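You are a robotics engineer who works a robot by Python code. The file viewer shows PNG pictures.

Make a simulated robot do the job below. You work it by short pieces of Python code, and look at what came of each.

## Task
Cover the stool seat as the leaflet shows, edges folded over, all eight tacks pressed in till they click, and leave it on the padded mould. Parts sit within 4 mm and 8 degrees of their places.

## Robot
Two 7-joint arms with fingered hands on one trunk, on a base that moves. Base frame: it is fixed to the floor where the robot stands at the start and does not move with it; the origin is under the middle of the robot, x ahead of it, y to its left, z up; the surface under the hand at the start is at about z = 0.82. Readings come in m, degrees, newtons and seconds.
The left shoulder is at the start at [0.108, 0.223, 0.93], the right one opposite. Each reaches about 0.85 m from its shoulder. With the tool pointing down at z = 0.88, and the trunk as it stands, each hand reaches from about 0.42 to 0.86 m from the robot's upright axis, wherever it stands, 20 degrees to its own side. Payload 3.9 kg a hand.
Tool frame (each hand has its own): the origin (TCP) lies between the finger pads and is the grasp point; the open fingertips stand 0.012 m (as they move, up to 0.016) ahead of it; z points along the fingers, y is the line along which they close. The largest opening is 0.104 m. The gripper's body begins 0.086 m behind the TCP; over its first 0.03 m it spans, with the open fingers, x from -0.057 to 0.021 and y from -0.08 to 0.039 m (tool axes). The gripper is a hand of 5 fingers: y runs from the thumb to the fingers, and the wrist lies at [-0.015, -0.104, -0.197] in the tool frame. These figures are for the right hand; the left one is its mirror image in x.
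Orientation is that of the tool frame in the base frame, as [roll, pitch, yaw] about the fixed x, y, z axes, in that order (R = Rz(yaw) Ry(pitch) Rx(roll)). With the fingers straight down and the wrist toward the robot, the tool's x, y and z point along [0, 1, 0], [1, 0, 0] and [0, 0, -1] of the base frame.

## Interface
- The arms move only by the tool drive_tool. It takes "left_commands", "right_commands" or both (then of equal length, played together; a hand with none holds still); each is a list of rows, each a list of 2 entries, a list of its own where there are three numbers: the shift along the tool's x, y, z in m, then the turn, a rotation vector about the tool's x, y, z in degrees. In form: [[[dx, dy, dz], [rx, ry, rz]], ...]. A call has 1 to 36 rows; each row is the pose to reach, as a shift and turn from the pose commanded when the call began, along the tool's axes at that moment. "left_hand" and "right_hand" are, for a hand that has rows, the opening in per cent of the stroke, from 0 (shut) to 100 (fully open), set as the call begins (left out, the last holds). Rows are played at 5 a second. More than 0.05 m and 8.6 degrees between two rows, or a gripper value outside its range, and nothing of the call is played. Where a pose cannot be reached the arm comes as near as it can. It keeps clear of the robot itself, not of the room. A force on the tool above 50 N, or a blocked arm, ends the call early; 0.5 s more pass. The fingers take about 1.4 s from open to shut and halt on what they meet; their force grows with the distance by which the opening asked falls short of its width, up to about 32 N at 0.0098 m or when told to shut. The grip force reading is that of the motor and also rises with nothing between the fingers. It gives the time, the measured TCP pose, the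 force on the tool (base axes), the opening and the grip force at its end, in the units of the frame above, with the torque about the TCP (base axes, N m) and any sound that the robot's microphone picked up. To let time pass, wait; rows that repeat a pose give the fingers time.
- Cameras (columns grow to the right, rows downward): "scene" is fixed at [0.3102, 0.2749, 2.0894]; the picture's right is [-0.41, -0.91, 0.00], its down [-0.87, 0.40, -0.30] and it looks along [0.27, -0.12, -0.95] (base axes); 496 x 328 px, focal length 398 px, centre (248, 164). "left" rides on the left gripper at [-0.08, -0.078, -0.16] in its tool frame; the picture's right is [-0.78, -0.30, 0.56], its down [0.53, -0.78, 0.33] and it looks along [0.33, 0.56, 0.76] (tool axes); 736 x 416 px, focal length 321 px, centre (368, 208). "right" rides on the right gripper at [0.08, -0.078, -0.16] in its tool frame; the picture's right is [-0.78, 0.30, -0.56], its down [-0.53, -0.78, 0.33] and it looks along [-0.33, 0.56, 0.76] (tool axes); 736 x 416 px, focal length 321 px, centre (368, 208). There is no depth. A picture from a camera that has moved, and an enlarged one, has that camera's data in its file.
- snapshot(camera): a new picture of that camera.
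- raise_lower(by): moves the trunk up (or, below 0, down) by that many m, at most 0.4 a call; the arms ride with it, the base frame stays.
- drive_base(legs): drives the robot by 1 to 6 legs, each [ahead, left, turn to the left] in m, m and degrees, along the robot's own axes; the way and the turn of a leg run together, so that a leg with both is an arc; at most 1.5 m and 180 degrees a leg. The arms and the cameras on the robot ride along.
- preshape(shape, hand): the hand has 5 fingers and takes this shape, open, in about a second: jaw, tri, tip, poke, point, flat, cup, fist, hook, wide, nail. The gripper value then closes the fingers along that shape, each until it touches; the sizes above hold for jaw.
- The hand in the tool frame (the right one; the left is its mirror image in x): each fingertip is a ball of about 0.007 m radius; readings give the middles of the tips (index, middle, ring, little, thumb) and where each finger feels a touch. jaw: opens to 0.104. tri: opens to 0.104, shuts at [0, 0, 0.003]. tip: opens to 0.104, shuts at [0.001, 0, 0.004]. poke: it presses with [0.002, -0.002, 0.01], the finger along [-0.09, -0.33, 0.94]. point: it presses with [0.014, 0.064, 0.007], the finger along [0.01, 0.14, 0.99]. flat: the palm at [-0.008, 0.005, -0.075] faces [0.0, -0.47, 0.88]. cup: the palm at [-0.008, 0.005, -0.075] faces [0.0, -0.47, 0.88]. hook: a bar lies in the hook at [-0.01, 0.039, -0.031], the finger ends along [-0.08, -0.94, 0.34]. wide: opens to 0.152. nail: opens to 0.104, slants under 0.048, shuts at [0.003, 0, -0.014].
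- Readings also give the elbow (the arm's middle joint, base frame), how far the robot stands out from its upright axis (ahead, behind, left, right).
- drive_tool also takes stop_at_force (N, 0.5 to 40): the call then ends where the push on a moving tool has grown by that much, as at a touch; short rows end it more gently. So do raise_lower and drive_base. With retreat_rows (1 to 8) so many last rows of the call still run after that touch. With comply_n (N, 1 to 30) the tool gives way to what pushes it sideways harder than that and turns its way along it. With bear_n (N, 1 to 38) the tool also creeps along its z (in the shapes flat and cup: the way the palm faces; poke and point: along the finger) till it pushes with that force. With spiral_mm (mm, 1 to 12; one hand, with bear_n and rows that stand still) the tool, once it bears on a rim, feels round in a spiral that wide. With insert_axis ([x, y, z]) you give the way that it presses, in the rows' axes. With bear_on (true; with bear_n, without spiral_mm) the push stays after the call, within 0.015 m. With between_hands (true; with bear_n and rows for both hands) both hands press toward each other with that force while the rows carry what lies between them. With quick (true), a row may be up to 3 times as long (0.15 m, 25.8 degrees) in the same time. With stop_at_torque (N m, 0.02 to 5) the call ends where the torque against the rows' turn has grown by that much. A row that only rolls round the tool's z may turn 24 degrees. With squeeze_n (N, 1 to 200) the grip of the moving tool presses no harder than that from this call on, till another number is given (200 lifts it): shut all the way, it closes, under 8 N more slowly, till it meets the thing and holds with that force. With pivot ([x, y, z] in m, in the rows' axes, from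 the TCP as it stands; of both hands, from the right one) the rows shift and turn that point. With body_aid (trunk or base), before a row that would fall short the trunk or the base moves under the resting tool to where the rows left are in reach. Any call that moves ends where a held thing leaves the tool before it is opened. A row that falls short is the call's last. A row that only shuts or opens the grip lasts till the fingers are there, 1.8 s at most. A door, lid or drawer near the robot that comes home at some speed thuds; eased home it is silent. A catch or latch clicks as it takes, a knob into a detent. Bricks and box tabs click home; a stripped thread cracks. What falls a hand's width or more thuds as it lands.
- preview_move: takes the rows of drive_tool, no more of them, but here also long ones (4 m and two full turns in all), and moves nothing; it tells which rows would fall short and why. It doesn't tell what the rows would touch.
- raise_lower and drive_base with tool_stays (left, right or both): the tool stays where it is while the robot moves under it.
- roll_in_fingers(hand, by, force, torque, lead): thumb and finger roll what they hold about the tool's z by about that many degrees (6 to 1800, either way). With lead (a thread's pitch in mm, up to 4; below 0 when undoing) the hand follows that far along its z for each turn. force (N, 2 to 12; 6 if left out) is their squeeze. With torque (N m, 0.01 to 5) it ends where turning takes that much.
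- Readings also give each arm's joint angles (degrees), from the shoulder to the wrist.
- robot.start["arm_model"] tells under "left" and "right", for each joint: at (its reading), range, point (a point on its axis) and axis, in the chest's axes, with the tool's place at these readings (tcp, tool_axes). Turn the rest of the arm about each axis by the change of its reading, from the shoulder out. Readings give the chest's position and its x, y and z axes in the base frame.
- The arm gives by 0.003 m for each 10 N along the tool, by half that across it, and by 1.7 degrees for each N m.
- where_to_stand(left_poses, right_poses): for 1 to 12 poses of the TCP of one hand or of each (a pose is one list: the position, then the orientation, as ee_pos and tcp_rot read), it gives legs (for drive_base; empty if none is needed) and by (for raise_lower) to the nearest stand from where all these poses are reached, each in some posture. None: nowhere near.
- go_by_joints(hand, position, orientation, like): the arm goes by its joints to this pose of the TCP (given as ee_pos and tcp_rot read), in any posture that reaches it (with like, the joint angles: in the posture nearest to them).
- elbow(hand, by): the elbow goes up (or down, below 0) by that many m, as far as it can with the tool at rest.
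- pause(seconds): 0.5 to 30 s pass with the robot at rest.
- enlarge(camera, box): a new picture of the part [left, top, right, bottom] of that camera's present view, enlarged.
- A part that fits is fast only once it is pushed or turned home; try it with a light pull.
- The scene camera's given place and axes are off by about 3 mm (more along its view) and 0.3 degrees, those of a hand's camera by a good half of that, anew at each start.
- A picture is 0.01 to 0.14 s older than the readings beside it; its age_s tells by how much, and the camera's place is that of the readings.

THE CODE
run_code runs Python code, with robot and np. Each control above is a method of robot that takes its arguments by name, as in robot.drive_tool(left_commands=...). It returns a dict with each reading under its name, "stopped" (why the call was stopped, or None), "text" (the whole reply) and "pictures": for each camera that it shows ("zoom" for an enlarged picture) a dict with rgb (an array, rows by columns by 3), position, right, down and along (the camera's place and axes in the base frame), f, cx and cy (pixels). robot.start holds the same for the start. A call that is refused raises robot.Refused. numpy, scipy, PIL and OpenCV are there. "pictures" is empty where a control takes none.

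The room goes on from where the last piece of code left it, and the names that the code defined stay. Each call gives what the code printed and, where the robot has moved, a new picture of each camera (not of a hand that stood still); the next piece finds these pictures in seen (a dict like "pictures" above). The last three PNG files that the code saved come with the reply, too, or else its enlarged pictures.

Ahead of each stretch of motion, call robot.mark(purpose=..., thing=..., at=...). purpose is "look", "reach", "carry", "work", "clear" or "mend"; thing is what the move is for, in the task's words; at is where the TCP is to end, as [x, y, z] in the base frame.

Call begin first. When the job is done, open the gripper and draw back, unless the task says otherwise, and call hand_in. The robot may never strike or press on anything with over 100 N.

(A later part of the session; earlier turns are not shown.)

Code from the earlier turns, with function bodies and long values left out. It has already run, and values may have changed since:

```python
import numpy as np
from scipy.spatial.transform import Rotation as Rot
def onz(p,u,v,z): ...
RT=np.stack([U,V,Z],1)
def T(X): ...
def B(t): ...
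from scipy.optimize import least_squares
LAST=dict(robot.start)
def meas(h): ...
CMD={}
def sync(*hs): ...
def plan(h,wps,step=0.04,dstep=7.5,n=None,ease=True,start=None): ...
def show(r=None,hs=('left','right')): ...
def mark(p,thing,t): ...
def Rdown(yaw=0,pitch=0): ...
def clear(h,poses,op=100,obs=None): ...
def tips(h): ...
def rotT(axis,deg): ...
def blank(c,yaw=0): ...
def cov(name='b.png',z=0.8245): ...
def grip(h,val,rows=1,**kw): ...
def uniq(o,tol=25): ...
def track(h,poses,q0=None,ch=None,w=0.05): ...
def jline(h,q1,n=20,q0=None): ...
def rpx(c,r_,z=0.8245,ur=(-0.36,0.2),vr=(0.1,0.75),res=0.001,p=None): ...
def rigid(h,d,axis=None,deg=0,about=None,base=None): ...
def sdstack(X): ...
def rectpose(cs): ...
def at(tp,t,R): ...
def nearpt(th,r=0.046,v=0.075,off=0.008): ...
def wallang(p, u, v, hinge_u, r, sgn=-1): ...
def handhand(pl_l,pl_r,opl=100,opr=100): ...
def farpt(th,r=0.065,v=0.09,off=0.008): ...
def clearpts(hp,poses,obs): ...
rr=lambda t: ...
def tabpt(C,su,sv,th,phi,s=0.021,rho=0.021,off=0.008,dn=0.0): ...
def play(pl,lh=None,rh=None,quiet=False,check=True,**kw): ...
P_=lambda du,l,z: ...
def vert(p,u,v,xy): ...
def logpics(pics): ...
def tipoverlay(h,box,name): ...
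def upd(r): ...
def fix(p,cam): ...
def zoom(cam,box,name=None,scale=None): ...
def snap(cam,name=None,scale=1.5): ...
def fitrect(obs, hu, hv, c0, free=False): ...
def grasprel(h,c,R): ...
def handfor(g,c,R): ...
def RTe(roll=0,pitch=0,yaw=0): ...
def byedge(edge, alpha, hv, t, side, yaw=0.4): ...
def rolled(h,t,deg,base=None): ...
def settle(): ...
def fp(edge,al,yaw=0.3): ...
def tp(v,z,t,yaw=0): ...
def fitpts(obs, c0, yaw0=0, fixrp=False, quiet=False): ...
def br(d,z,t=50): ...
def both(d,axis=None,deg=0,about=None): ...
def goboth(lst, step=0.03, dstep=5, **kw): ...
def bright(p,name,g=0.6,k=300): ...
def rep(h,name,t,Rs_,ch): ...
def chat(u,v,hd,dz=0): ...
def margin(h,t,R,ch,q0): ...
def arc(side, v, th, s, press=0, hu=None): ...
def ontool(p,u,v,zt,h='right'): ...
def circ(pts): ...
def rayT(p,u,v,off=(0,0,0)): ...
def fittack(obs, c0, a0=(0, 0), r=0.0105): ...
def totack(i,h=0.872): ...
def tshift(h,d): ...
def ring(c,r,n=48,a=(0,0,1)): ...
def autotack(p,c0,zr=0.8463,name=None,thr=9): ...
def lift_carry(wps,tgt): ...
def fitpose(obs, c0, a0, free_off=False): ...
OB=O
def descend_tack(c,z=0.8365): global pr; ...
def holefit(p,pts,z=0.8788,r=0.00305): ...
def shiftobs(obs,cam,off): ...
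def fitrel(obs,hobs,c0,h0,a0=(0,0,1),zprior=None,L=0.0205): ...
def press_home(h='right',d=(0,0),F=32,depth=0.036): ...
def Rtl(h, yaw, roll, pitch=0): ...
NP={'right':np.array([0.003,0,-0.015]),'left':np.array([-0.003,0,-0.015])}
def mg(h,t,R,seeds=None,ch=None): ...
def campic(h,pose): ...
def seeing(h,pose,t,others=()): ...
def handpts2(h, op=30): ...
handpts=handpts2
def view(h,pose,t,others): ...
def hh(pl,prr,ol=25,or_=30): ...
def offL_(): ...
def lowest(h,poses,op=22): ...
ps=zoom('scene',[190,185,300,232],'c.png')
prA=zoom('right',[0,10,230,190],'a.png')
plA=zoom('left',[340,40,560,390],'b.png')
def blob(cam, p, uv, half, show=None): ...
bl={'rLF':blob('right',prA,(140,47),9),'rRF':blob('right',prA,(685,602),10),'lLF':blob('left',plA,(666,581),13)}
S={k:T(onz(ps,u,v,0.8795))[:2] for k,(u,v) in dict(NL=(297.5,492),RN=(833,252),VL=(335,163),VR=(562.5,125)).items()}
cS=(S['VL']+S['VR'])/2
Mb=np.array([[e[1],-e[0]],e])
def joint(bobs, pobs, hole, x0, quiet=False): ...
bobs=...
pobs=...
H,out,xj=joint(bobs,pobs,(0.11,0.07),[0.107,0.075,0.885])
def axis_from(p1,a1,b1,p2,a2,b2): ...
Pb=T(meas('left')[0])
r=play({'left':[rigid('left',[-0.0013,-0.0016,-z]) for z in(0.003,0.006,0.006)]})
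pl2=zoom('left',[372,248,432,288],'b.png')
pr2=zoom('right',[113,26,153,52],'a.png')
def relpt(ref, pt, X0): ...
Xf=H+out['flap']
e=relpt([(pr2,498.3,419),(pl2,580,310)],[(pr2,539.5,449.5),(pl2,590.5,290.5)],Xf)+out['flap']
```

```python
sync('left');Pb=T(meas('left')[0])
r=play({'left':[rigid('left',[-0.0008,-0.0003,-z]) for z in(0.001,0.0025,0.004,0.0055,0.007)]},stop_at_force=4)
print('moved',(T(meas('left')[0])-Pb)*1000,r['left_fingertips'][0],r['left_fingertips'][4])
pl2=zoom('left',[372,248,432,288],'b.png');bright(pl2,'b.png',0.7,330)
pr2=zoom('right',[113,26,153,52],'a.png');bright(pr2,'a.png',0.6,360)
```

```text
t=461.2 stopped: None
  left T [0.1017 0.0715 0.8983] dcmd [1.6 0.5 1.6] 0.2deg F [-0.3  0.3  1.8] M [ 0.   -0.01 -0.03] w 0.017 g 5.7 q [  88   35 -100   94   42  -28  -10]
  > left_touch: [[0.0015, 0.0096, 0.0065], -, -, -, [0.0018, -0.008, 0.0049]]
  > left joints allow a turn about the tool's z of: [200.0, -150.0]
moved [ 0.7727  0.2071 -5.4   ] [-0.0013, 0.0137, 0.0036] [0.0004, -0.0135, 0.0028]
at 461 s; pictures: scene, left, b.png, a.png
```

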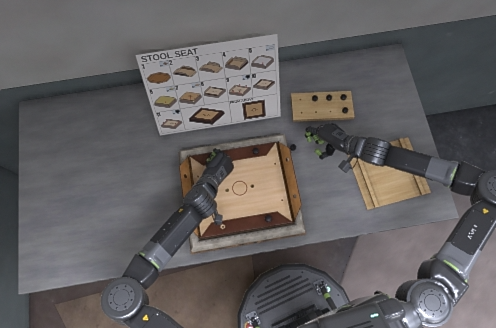

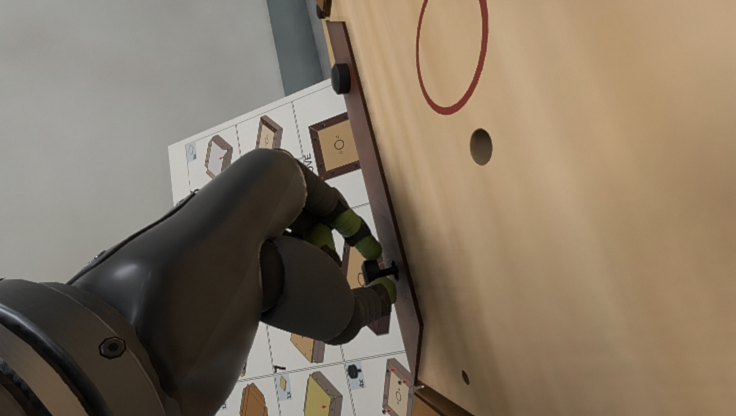

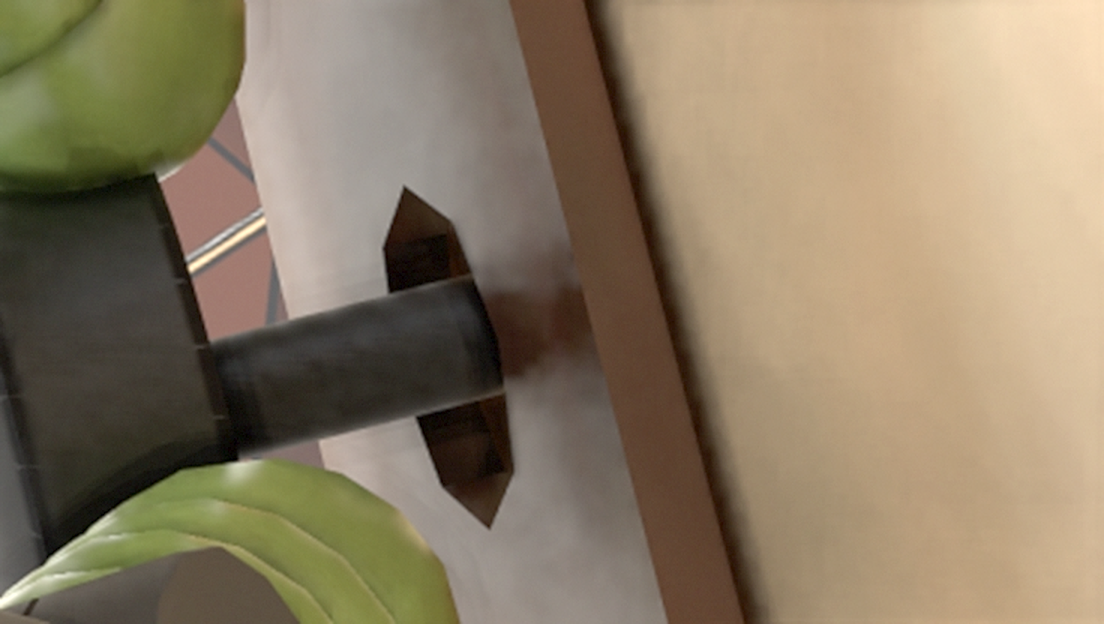

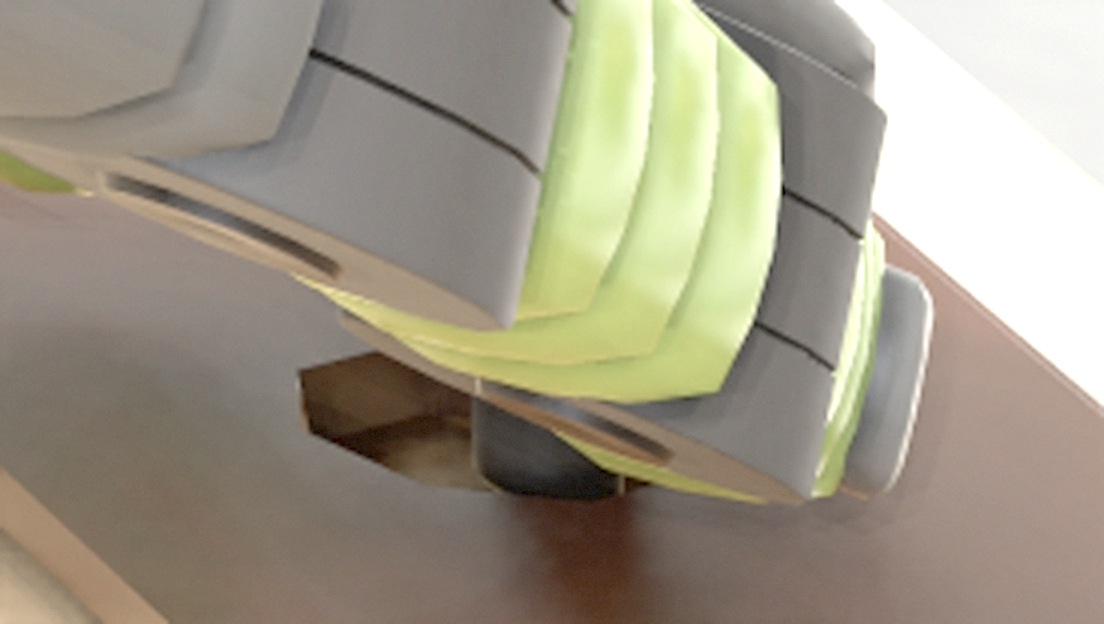

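```python
pl2=zoom('left',[348,238,418,298],'b.png');bright(pl2,'b.png',0.55,400)
pr2=zoom('right',[105,12,165,56],'a.png');bright(pr2,'a.png',0.6,360)
ps=zoom('scene',[195,138,235,170],'c.png');bright(ps,'c.png',0.7,330)
print(LAST['clock'])
```

```text
461.2
at 461 s; pictures: b.png, a.png, c.png
```

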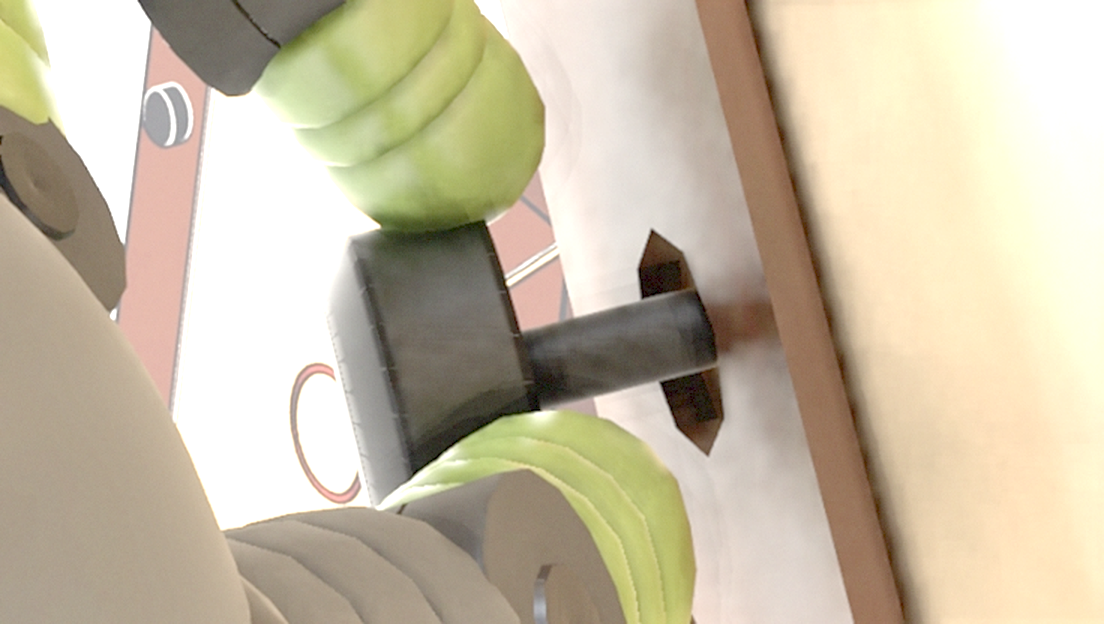

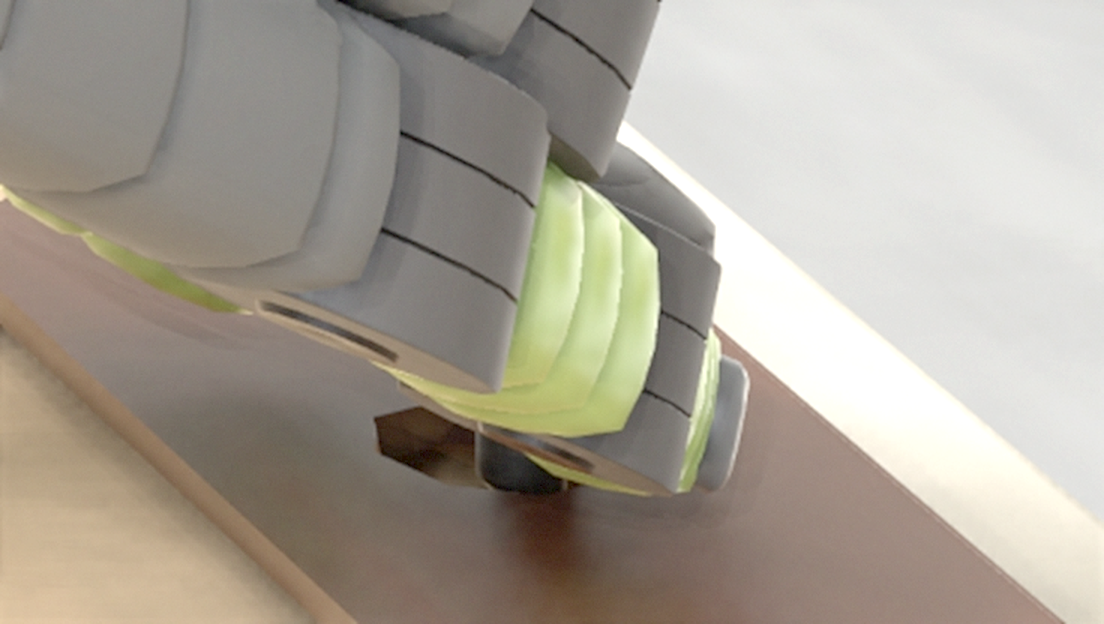

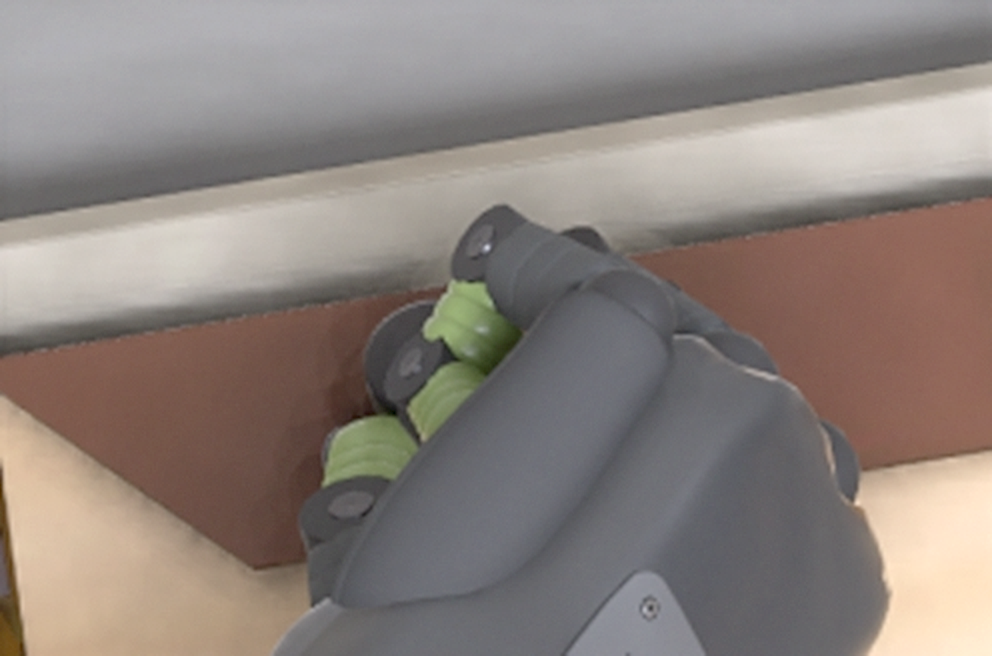

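```python
sync('left')
mark('mend','tack',T(CMD['left'][0]))
r=grip('left',30,rows=2)
pl2=zoom('left',[338,238,418,298],'b.png');bright(pl2,'b.png',0.55,400)
pr2=zoom('right',[105,12,175,62],'a.png');bright(pr2,'a.png',0.6,360)
ps=zoom('scene',[195,138,235,170],'c.png');bright(ps,'c.png',0.7,330)
```

```text
t=462.9 stopped: None
  left T [0.1015 0.0712 0.8977] dcmd [-0.2 -0.4 -0.6] 0.1deg F [0.3 0.6 0.1] M [-0.02  0.   -0.02] w 0.0315 g 0.1 q [  88   35 -100   94   42  -28  -10]
  > left_mean force: [-0.24, -0.17, 0.76]
  > right_mean force: [0.03, -0.12, -0.1]
  > left joints allow a turn about the tool's z of: [200.0, -150.0]
at 463 s; pictures: scene, left, b.png, a.png, c.png
```

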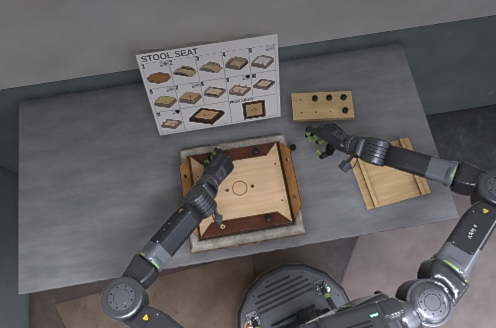

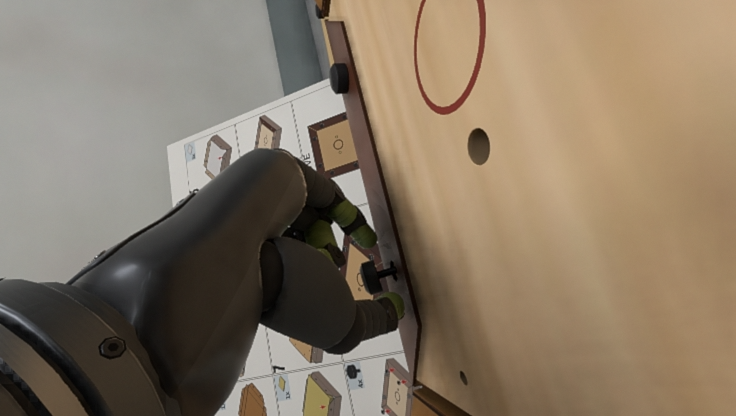

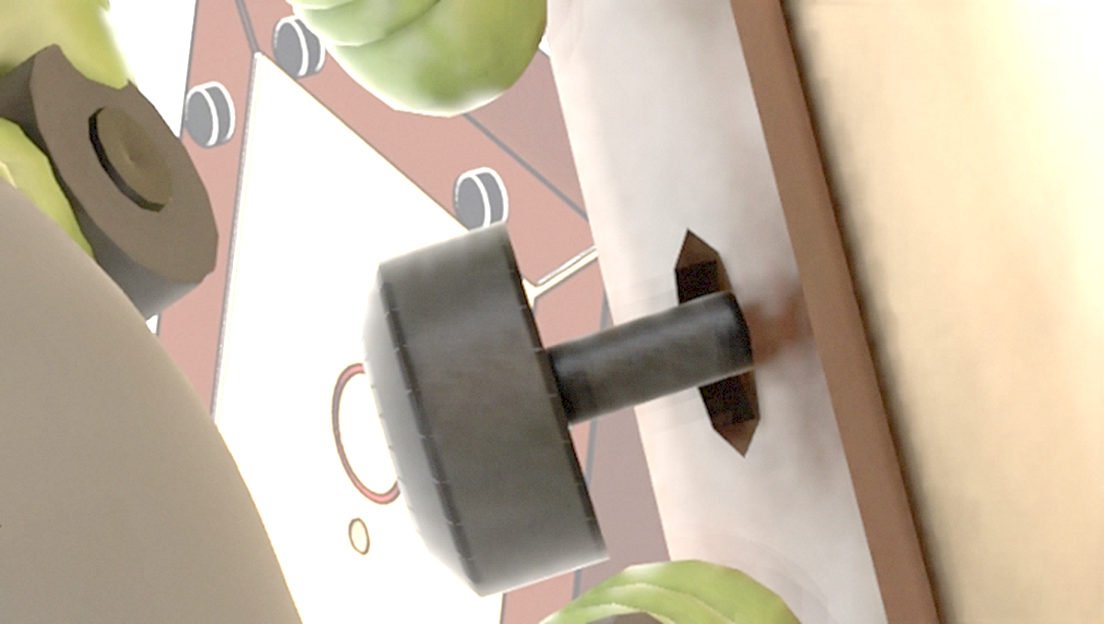

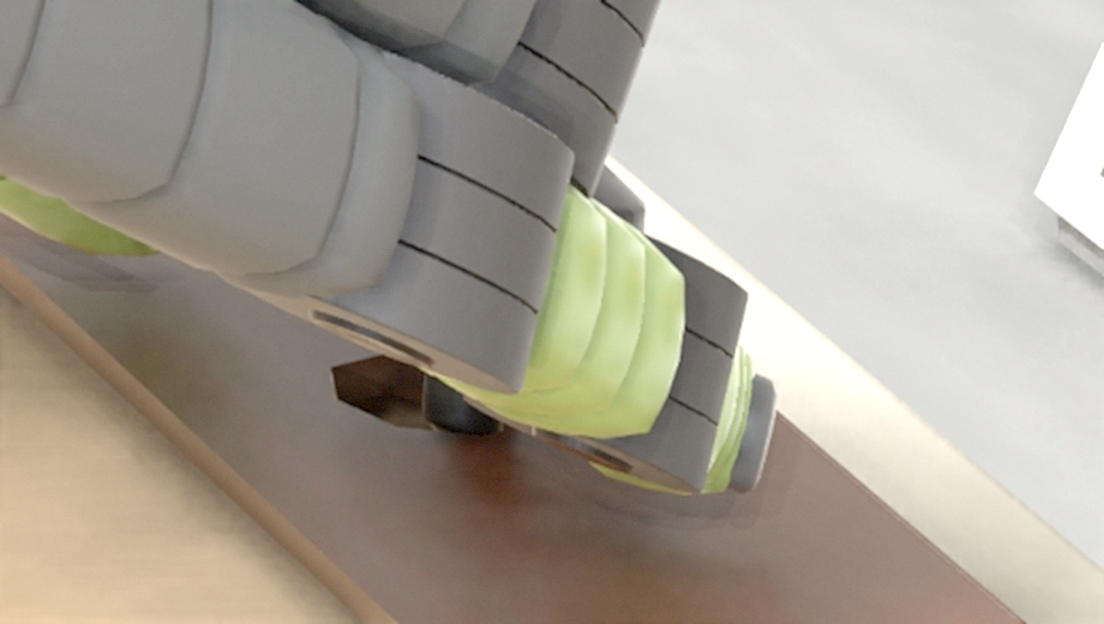

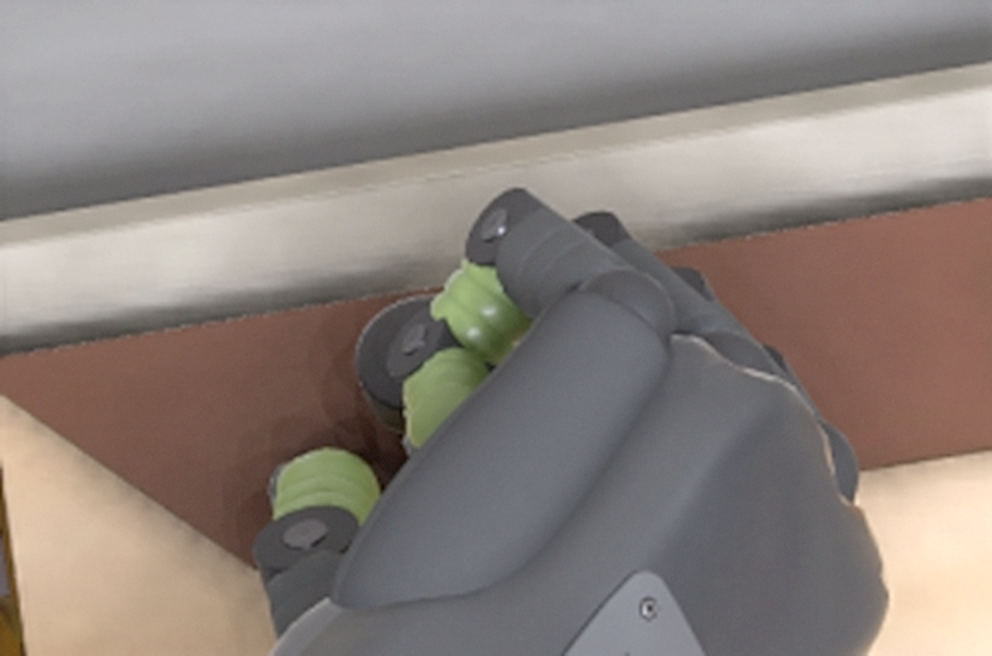

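```python
obs=OB('l',pl2,[(379,265),(386,293),(393,319),(403,349),(412,379),(424,407),(437,447),(449,486),(459,522),(470,558),(481,596)],0,0.0105)+OB('l',pl2,[(506,221),(520,275),(532,310),(544,347),(556,385),(568,426),(580,468),(594,512),(608,558)],0.0075,0.0105)+OB('l',pl2,[(733,291),(753,368)],0.0195,0.0025)
c6,a6=fitpose(obs,H+[0.007,0.002,0.019],[0.3,0.1,0.95])
o,d=rayT(pl2,717,343);offf=(Xf-o)-((Xf-o)@d)*d;print('cam shift',offf)
o,d=rayT(pl2,743,330);o=o+offf;print('ring at z=hole+0.5mm',(o+d*(H[2]+0.0005-o[2])/d[2]-H)*1000,' at u=+0.8',(o+d*(H[0]+0.0008-o[0])/d[0]-H)*1000)
def Ralign(R,a):
    z=R[:,2];t=-(RT@np.array(a));k=np.cross(z,t);ang=np.arctan2(np.linalg.norm(k),z@t);return Rot.from_rotvec(k/np.linalg.norm(k)*ang).as_matrix()@R
NPs=NP['left'].copy();NP['left']=np.array([0,0,0.0035])
hb=H+0.017*a6
print([(y,mg('left',hb,Ralign(Rdown(y,0),a6)),mg('left',hb,Rdown(y,0))) for y in(-70,-60,-50,-40,-30,-20,-10)])
```

```text
rim centre [0.1103 0.0757 0.8999] axis [0.259 0.074 0.963] tilt 15.6 az 16.0 off [0. 0. 0.] rms 0.13
cam shift [0.0003 0.0016 0.001 ]
ring at z=hole+0.5mm [5.2662 0.5554 0.5   ]  at u=+0.8 [0.8    0.6253 1.943 ]
[(-70, 'X25', '29(q4)'), (-60, 'X14', '38(q2)'), (-50, 'X3', '42(q2)'), (-40, '26(q4)', '45(q2)'), (-30, '34(q2)', '46(q2)'), (-20, '37(q2)', '46(q2)'), (-10, '37(q2)', '46(q2)')]
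at 463 s; pictures: none, as the robot has not moved
```

```python
a6=np.array([0.275,0.078,0.958]);a6/=np.linalg.norm(a6)
rimF=H+np.array([0.0005,0.0004,0.0005])+0.0205*a6;print(rimF)
RgF=Ralign(Rdown(-35,0),a6);G3=np.array([0,-0.0005,0.001])   # rim centre in the tool for a deep grip
sync('left')
wl=[tshift('left',[0.003,0,-0.022]),at(G3,rimF+[-0.012,0,0.03],Rtl('left',-55,-22)),at(G3,rimF+0.03*a6,RgF)]
p=plan('left',wl,0.03,7.5);print(len(p));a_=handpts('left',30)
print('min dist to head',min((np.linalg.norm(T(P+a_[:,:3]@R.T)-(rimF-0.003*a6),axis=1)-a_[:,3]-0.0115).min() for P,R in p));clear('left',p,100)
mark('mend','tack',T(at(G3,rimF,RgF)[0]))
r=play({'left':p})
r=upd(robot.preshape(shape='tri',hand='left'));sync('left');show(r,('left',))
pl2=zoom('left',[350,230,450,305],'b.png');bright(pl2,'b.png',0.6,360)
pr2=zoom('right',[105,10,175,60],'a.png');bright(pr2,'a.png',0.6,360)
```

```text
[0.1133 0.0773 0.8997]
12
min dist to head 0.013136049363723524
left 12 {'table': (0.0747, 0, [-0.002, 0.059, 0.004]), 'mould': (0.0277, 0, [-0.002, 0.059, 0.004]), 'leaflet': (0.1028, 11, [-0.002, 0.059, 0.004]), 'stack': (0.3265, 0, [-0.006, 0.063, -0.035]), 'box': (-0.0243, 0, [-0.002, 0.059, 0.004])}
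t=466.0 stopped: None
  left T [0.1223 0.0782 0.9294] dcmd [ 0.  -1.3  0.1] 0.5deg F [ 0.8 -0.1 -0.1] M [0.01 0.   0.  ] w 0.0315 g 0.1 q [ 93   8 -90  30 113 -72 -28]
  > left joints allow a turn about the tool's z of: [0.0, -90.0]
t=466.9 stopped: None
  left T [0.1224 0.078  0.9291] dcmd [0. 0. 0.] 0.0deg F [0.4 1.1 0.5] M [-0.01 -0.01  0.01] w 0.0968 g 0.0 q [ 93   8 -90  30 113 -72 -28]
at 467 s; pictures: scene, left, b.png, a.png
```

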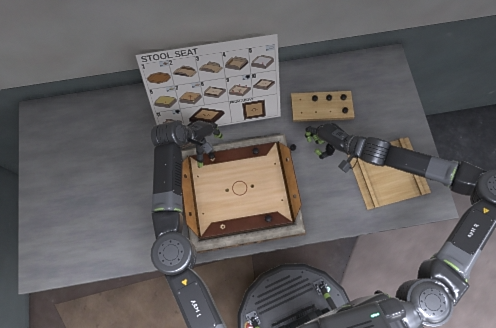

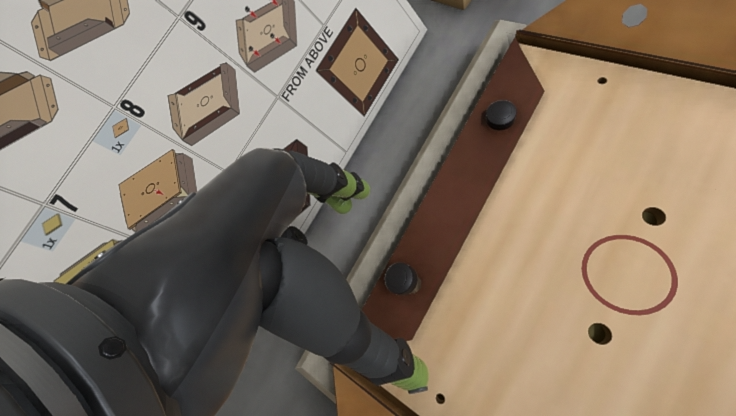

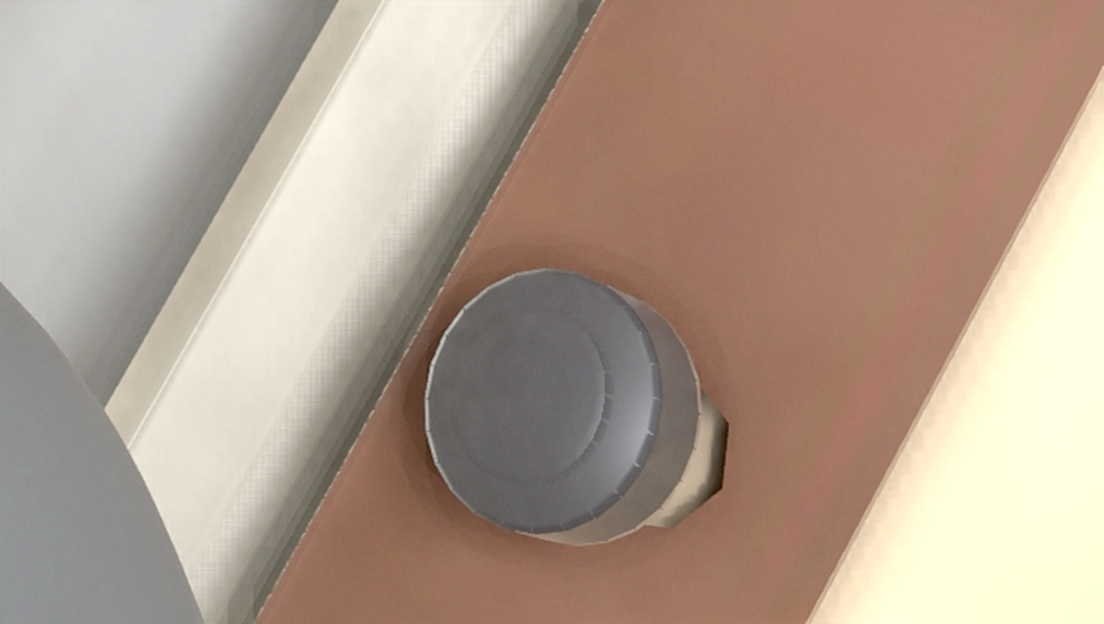

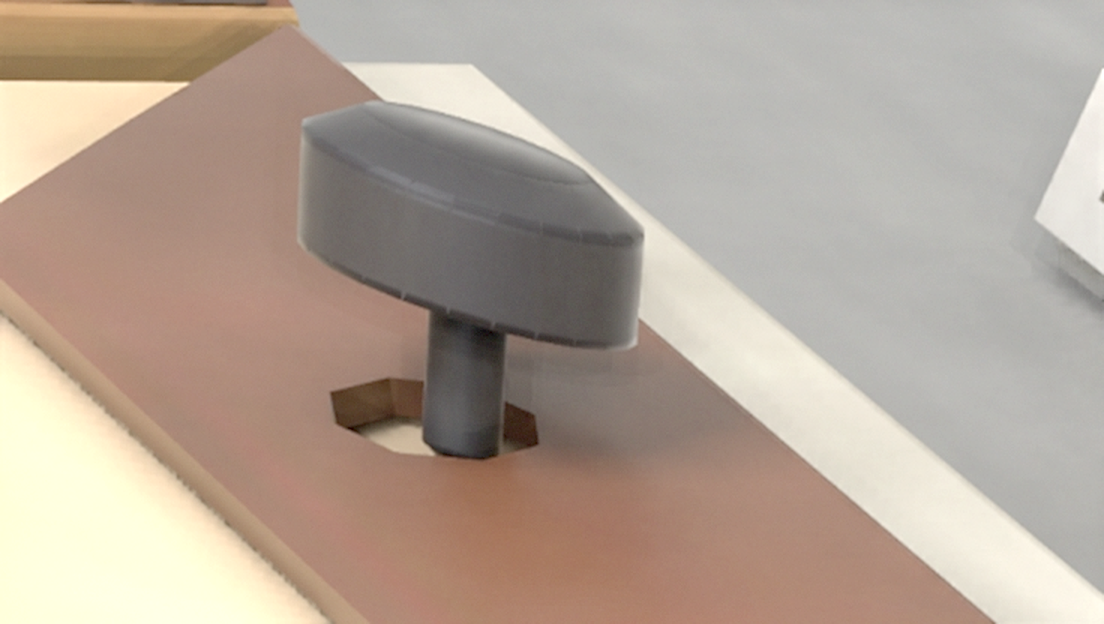

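```python
obs=OB('l',pl2,[(548,267),(580,271),(610,285),(634,307),(651,334),(660,364),(663,399),(657,434),(643,467),(622,496),(595,519),(564,531),(532,535),(500,527),(472,510),(450,487),(434,459),(425,428),(425,393),(431,360),(446,326),(467,299),(492,280),(520,269)],0,0.0105)+OB('l',pl2,[(668,320),(686,347),(698,380),(701,412),(696,446),(683,479),(665,507),(641,528),(613,542),(584,546)],0.0075,0.0105)
obs=shiftobs(obs,'l',offL_())
obs+=OB('r',pr2,[(301,125),(644,238),(410,197),(455,215),(498,230),(540,240),(578,245),(612,246)],0,0.0105)+OB('r',pr2,[(297,241),(330,265),(363,283),(402,301),(446,318),(492,331),(535,342),(573,348),(607,350),(637,346)],0.0075,0.0105)+OB('r',pr2,[(422,436),(503,446)],0.0195,0.0025)
c6,a6=fitpose(obs,rimF,a6,True)
P,R=meas('left');print('tool',R.T@(B(c6)-P),R.T@RT@a6)
e=relpt([(pr2,435,418.5),(pr2,435,418.5)],[(pr2,462,441),(pr2,462,441)],Xf) if False else None
print('tip',c6-0.0205*a6,H)
```

```text
rim centre [0.114  0.0771 0.9019] axis [0.225 0.032 0.974] tilt 13.1 az 8.0 off [ 0.7 -0.4  1.8] rms 0.13
tool [ 0.0009 -0.0011  0.0284] [-0.0748 -0.02   -0.997 ]
tip [0.1094 0.0764 0.882 ] [0.1072 0.0753 0.8795]
at 467 s; pictures: none, as the robot has not moved
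```

```python
sync('left')
d=np.array([0.0009,-0.0006,0.0274])
r=play({'left':[tshift('left',d*a) for a in(0.04,0.12,0.25,0.4,0.58,0.76,0.9,0.98,1)]},lh=29,squeeze_n=8)
print(r['left_fingertips'])
pl2=zoom('left',[345,232,425,302],'b.png');bright(pl2,'b.png',0.6,360)
pr2=zoom('right',[105,10,175,60],'a.png');bright(pr2,'a.png',0.6,360)
```

```text
t=469.3 stopped: None
  left T [0.1155 0.0772 0.9013] dcmd [ 0.8  0.3 -1.5] 0.0deg F [-0.2 -0.6 -0.2] M [ 0.05 -0.04  0.03] w 0.0315 g 0.2 q [ 92  11 -94  36 116 -67 -26]
  > left joints allow a turn about the tool's z of: [10.0, -90.0]
[[-0.008, 0.0223, 0.0044], [0.009, 0.0228, 0.0027], [0.0246, -0.0071, -0.0551], [0.0353, -0.0081, -0.0623], [0.0009, -0.023, 0.0022]]
at 469 s; pictures: scene, left, b.png, a.png
```

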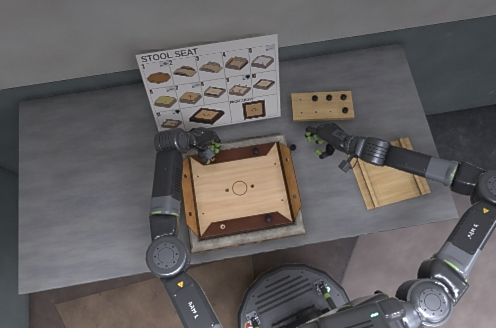

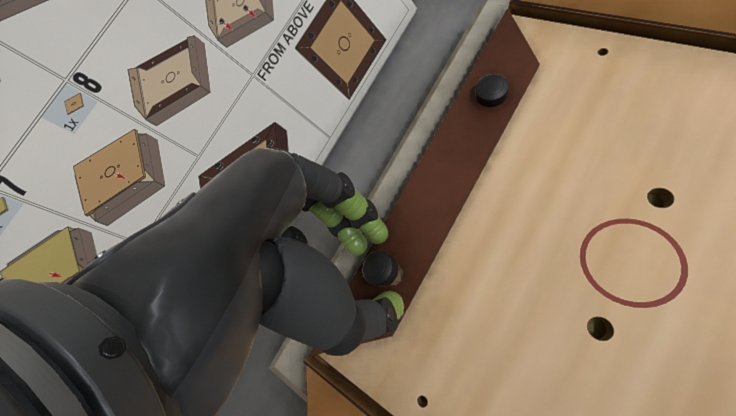

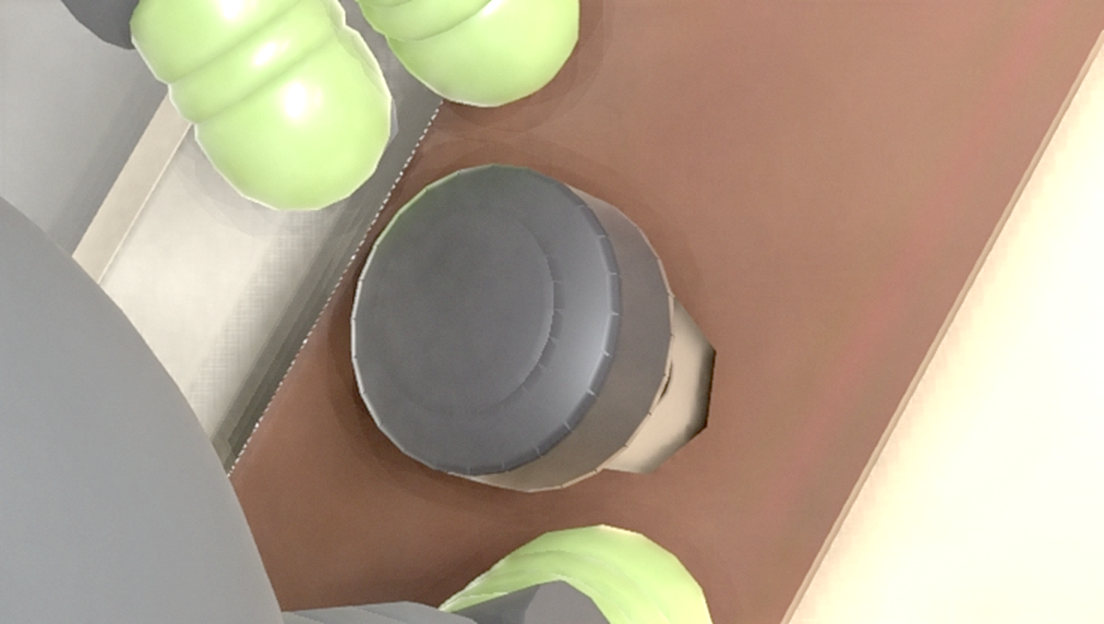

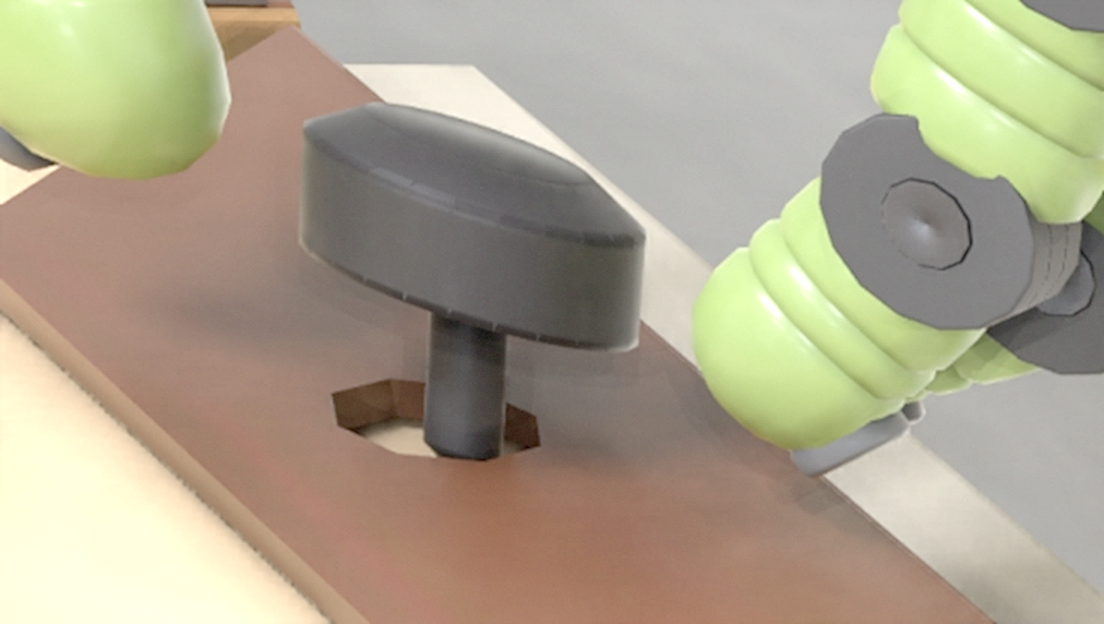

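```python
P,R=meas('left');ft_=np.array(LAST['left_fingertips'])
for i,ref in((0,[(pl2,482,10),(pr2,805,340)]),(4,[(pl2,605,636),(pr2,115,66)])):
    X0=T(P+R@ft_[i]);e=relpt(ref,[(pl2,487,320),(pr2,473,182)],X0);print(i,'rim in tool',R.T@RT@e+ft_[i])
```

```text
res mm 0.34
0 rim in tool [-0.001   0.0002  0.003 ]
res mm 0.36
4 rim in tool [ 0.0004 -0.0011  0.0008]
at 469 s; pictures: none, as the robot has not moved
```

```python
sync('left')
r=play({'left':[tshift('left',[-0.0003,0,0.001])]*4},lh=0,squeeze_n=7)
print(r['left_fingertips'])
pl2=zoom('left',[345,232,425,302],'b.png');bright(pl2,'b.png',0.6,360)
pr2=zoom('right',[105,10,175,60],'a.png');bright(pr2,'a.png',0.6,360)
```

```text
t=470.5 stopped: None
  left T [0.1146 0.0767 0.9   ] dcmd [-0.4 -0.2 -0.4] 0.1deg F [ 1.6 -0.5 -0.4] M [ 0.   -0.01 -0.01] w 0.0161 g 4.7 q [ 92  11 -94  36 115 -67 -26]
  > left_mean force: [-0.06, -0.09, 0.53]
  > left_touch: [[-0.0057, 0.0078, 0.0042], [0.0052, 0.0072, 0.0037], -, -, [-0.0004, -0.0115, 0.003]]
  > right_mean force: [-0.16, 0.03, -0.1]
  > left joints allow a turn about the tool's z of: [10.0, -90.0]
[[-0.0088, 0.0134, 0.0044], [0.0093, 0.012, 0.0039], [0.0246, -0.0071, -0.0551], [0.0353, -0.0081, -0.0623], [-0.0001, -0.0188, 0.0023]]
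at 471 s; pictures: scene, left, b.png, a.png
```

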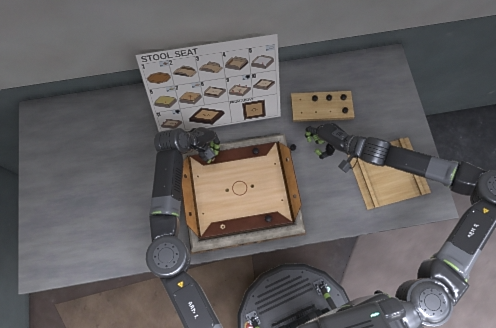

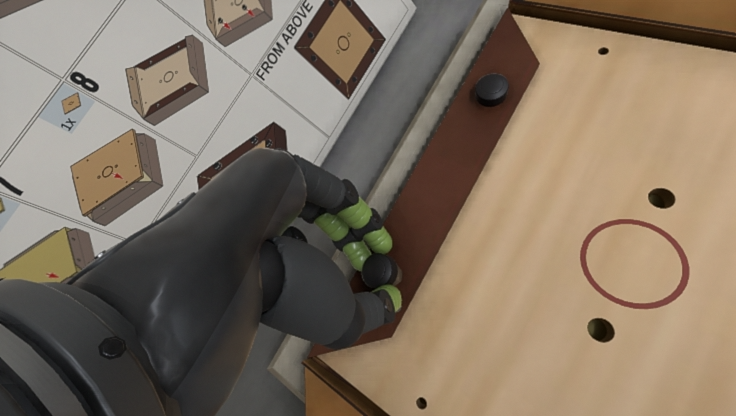

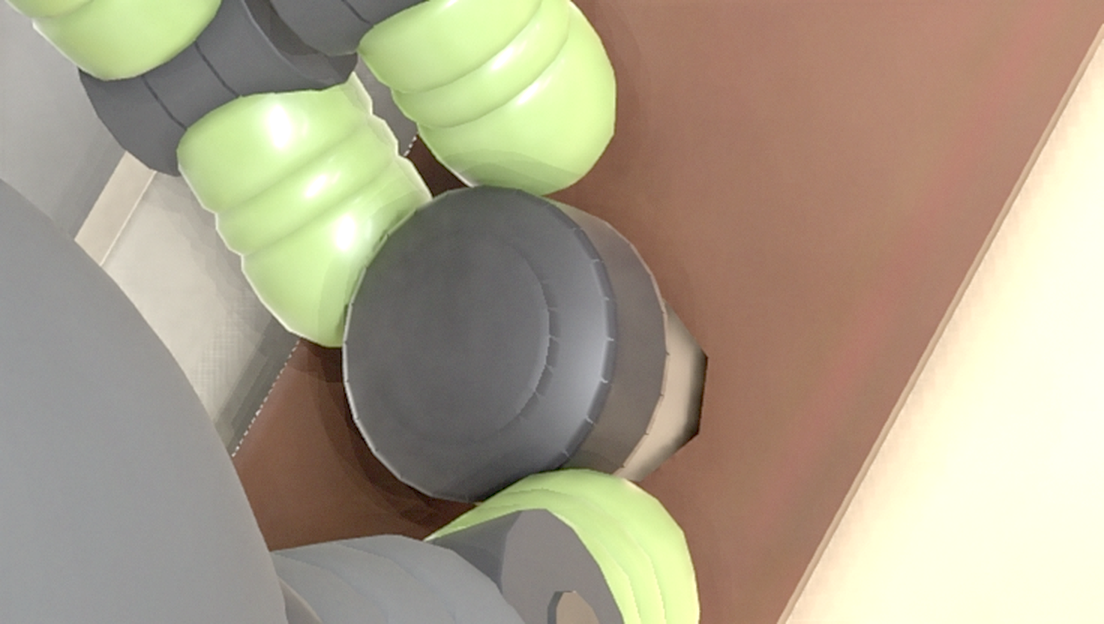

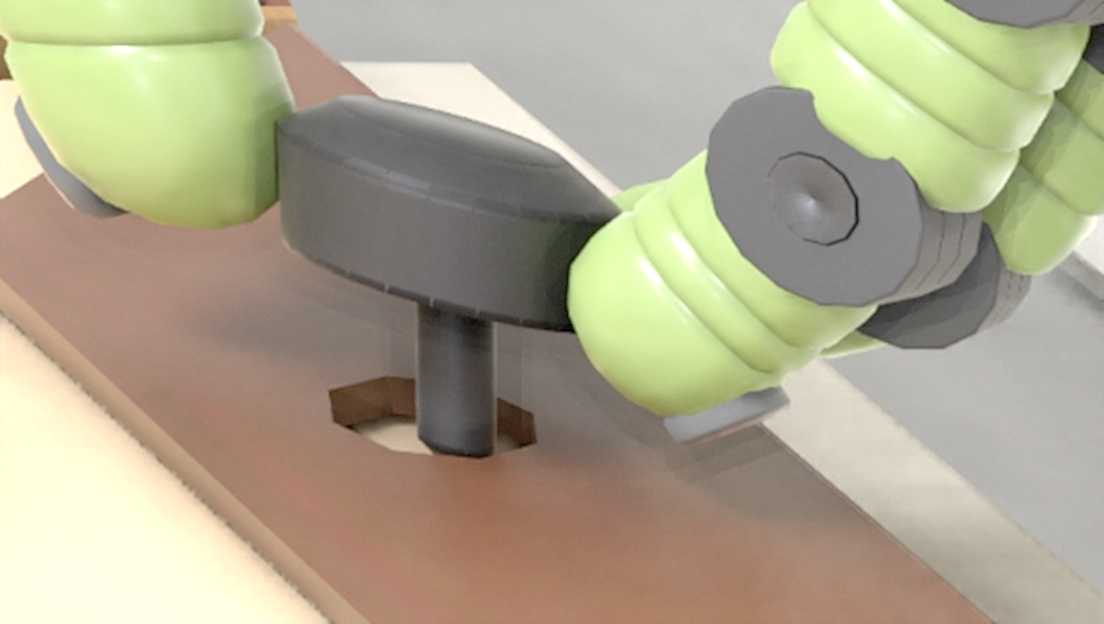

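```python
obs=OB('l',pl2,[(470,186),(520,188),(555,202),(582,228),(602,260),(613,297),(617,338),(611,381),(594,421),(570,456),(470,501),(435,496),(401,480),(373,454),(353,419),(343,380),(343,340),(350,305)],0,0.0105)+OB('l',pl2,[(633,243),(652,274),(665,312),(669,352),(663,393),(647,432),(622,467)],0.0075,0.0105)
obs=shiftobs(obs,'l',offL_())
obs+=OB('r',pr2,[(277,123),(346,170),(386,186),(430,201),(475,213),(517,220),(557,224)],0,0.0105)+OB('r',pr2,[(283,241),(314,262),(349,280),(389,295),(432,309),(478,321),(521,328),(560,331)],0.0075,0.0105)+OB('r',pr2,[(418,436),(497,445)],0.0195,0.0025)
c6,a6=fitpose(obs,c6,a6,True)
tipF=c6-0.0205*a6;print('tip',tipF)
P,R=meas('left');print('tool',R.T@(B(c6)-P),R.T@RT@a6)
```

```text
rim centre [0.1145 0.0781 0.9005] axis [0.192 0.086 0.978] tilt 12.1 az 24.0 off [ 1.8 -1.1  0.4] rms 0.11
tip [0.1106 0.0763 0.8804]
tool [ 0.001  -0.001  -0.0006] [-0.0496 -0.0763 -0.9959]
at 471 s; pictures: none, as the robot has not moved
```

```python
sync('left')
k=np.cross(a6,[0,0,1]);ang=11.0
pl={'left':[rigid('left',np.array([-0.0008,-0.0002,-0.002])*a,k,ang*a,tipF) for a in(0.1,0.35,0.65,0.9,1)]}
mark('work','tack',T(pl['left'][-1][0])+[0,0,-0.005])
r=play(pl,squeeze_n=18)
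print(r['left_fingertips'])
pl2=zoom('left',[345,232,425,302],'b.png');bright(pl2,'b.png',0.6,360)
pr2=zoom('right',[105,10,175,60],'a.png');bright(pr2,'a.png',0.6,360)
```

```text
t=472.0 stopped: None
  left T [0.1096 0.0765 0.8999] dcmd [-0.7  1.6  1.5] 0.3deg F [ 0.3 -1.3  2. ] M [-0.01  0.02 -0.02] w 0.0121 g 18.0 q [ 94  20 -98  58 106 -53 -15]
  > left_touch: [[-0.0063, 0.0089, 0.0036], [0.0059, 0.0079, 0.0027], -, -, [-0.0016, -0.0098, 0.0039]]
  > left joints allow a turn about the tool's z of: [30.0, -110.0]
[[-0.0085, 0.0127, 0.0036], [0.0082, 0.012, 0.0025], [0.0244, -0.0047, -0.0659], [0.0367, -0.0054, -0.0702], [-0.0004, -0.0148, 0.0036]]
at 472 s; pictures: scene, left, b.png, a.png
```

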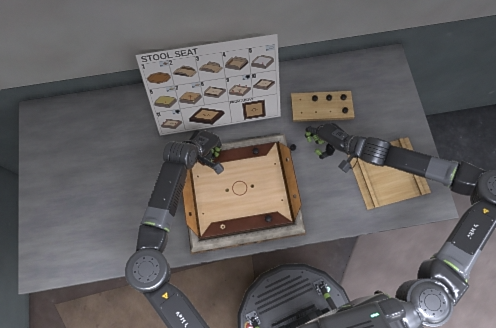

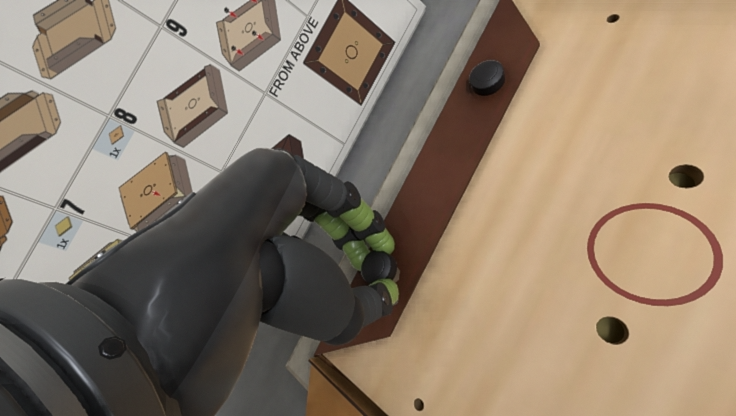

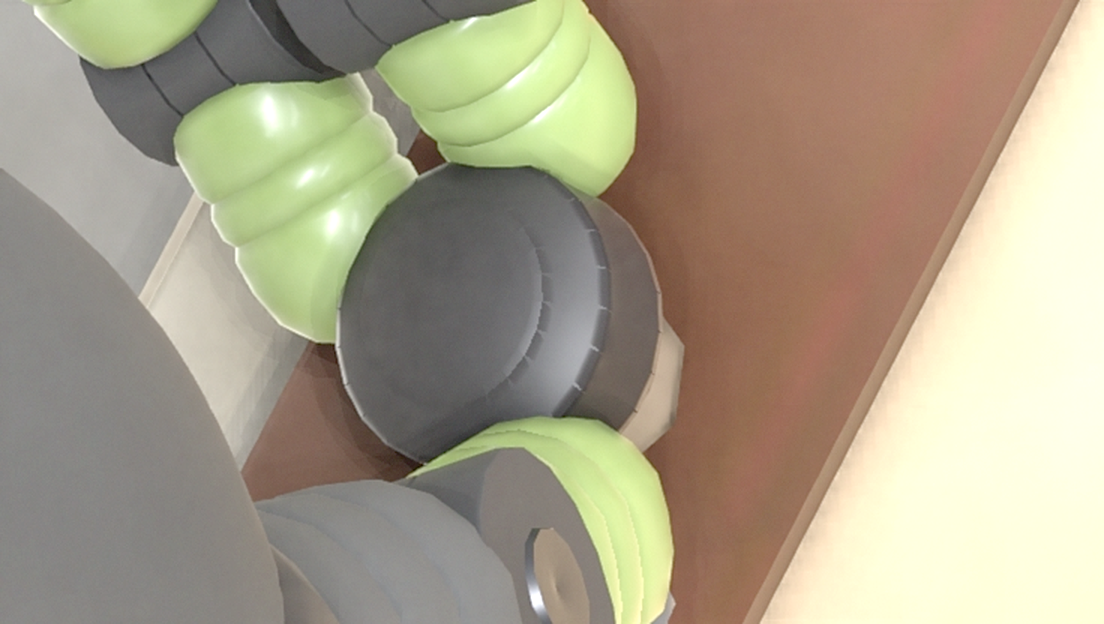

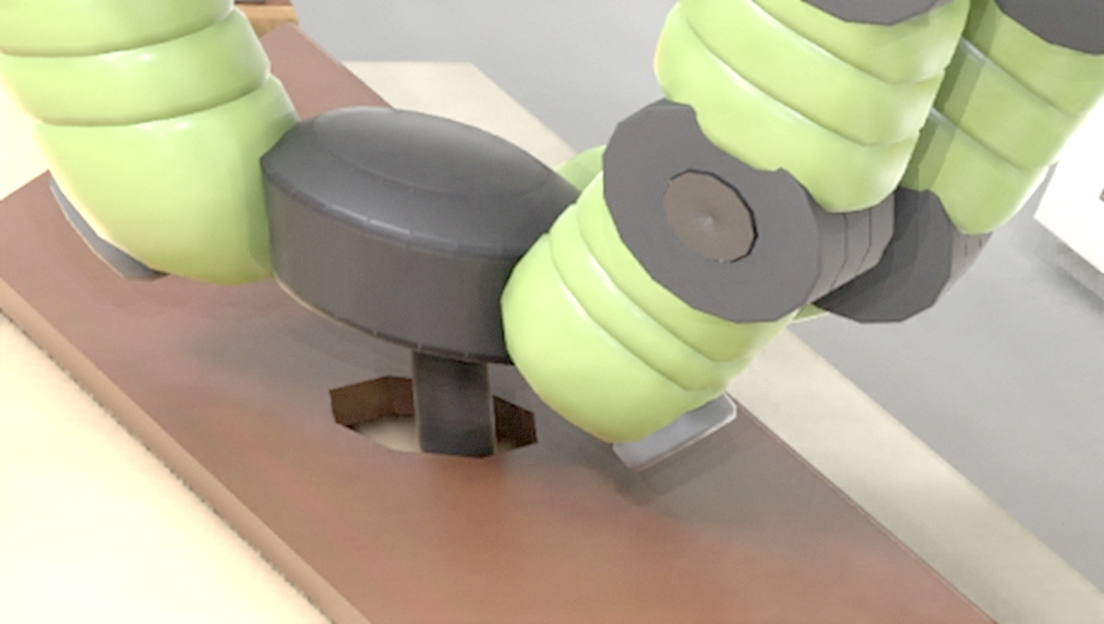

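```python
obs=OB('l',pl2,[(447,163),(578,198),(599,228),(609,265),(610,306),(602,348),(585,388),(398,448),(370,424),(350,391),(338,350),(339,308)],0,0.0105)+OB('l',pl2,[(630,222),(651,252),(661,289),(662,331),(654,373),(637,411)],0.0075,0.0105)
obs=shiftobs(obs,'l',offL_())
obs+=OB('r',pr2,[(260,158),(272,180),(295,198),(327,217),(366,232),(409,245),(455,253),(497,257),(290,128)],0,0.0105)+OB('r',pr2,[(278,280),(305,303),(338,323),(378,339),(420,351),(466,359),(505,363)],0.0075,0.0105)
c6,a6=fitpose(obs,c6,[0.08,0,1],True)
tipF=c6-0.0205*a6;print('tip',tipF)
P,R=meas('left');print('tool',R.T@(B(c6)-P),R.T@RT@a6,(R@[0,0,-1])@RT)
```

```text
rim centre [0.1109 0.0759 0.9006] axis [ 0.072 -0.033  0.997] tilt 4.5 az -25.0 off [1.2 0.5 0.5] rms 0.07
tip [0.1094 0.0766 0.8802]
tool [ 0.0002  0.0013 -0.0008] [-0.0489 -0.0057 -0.9988] [0.1044 0.004  0.9945]
at 472 s; pictures: none, as the robot has not moved
```

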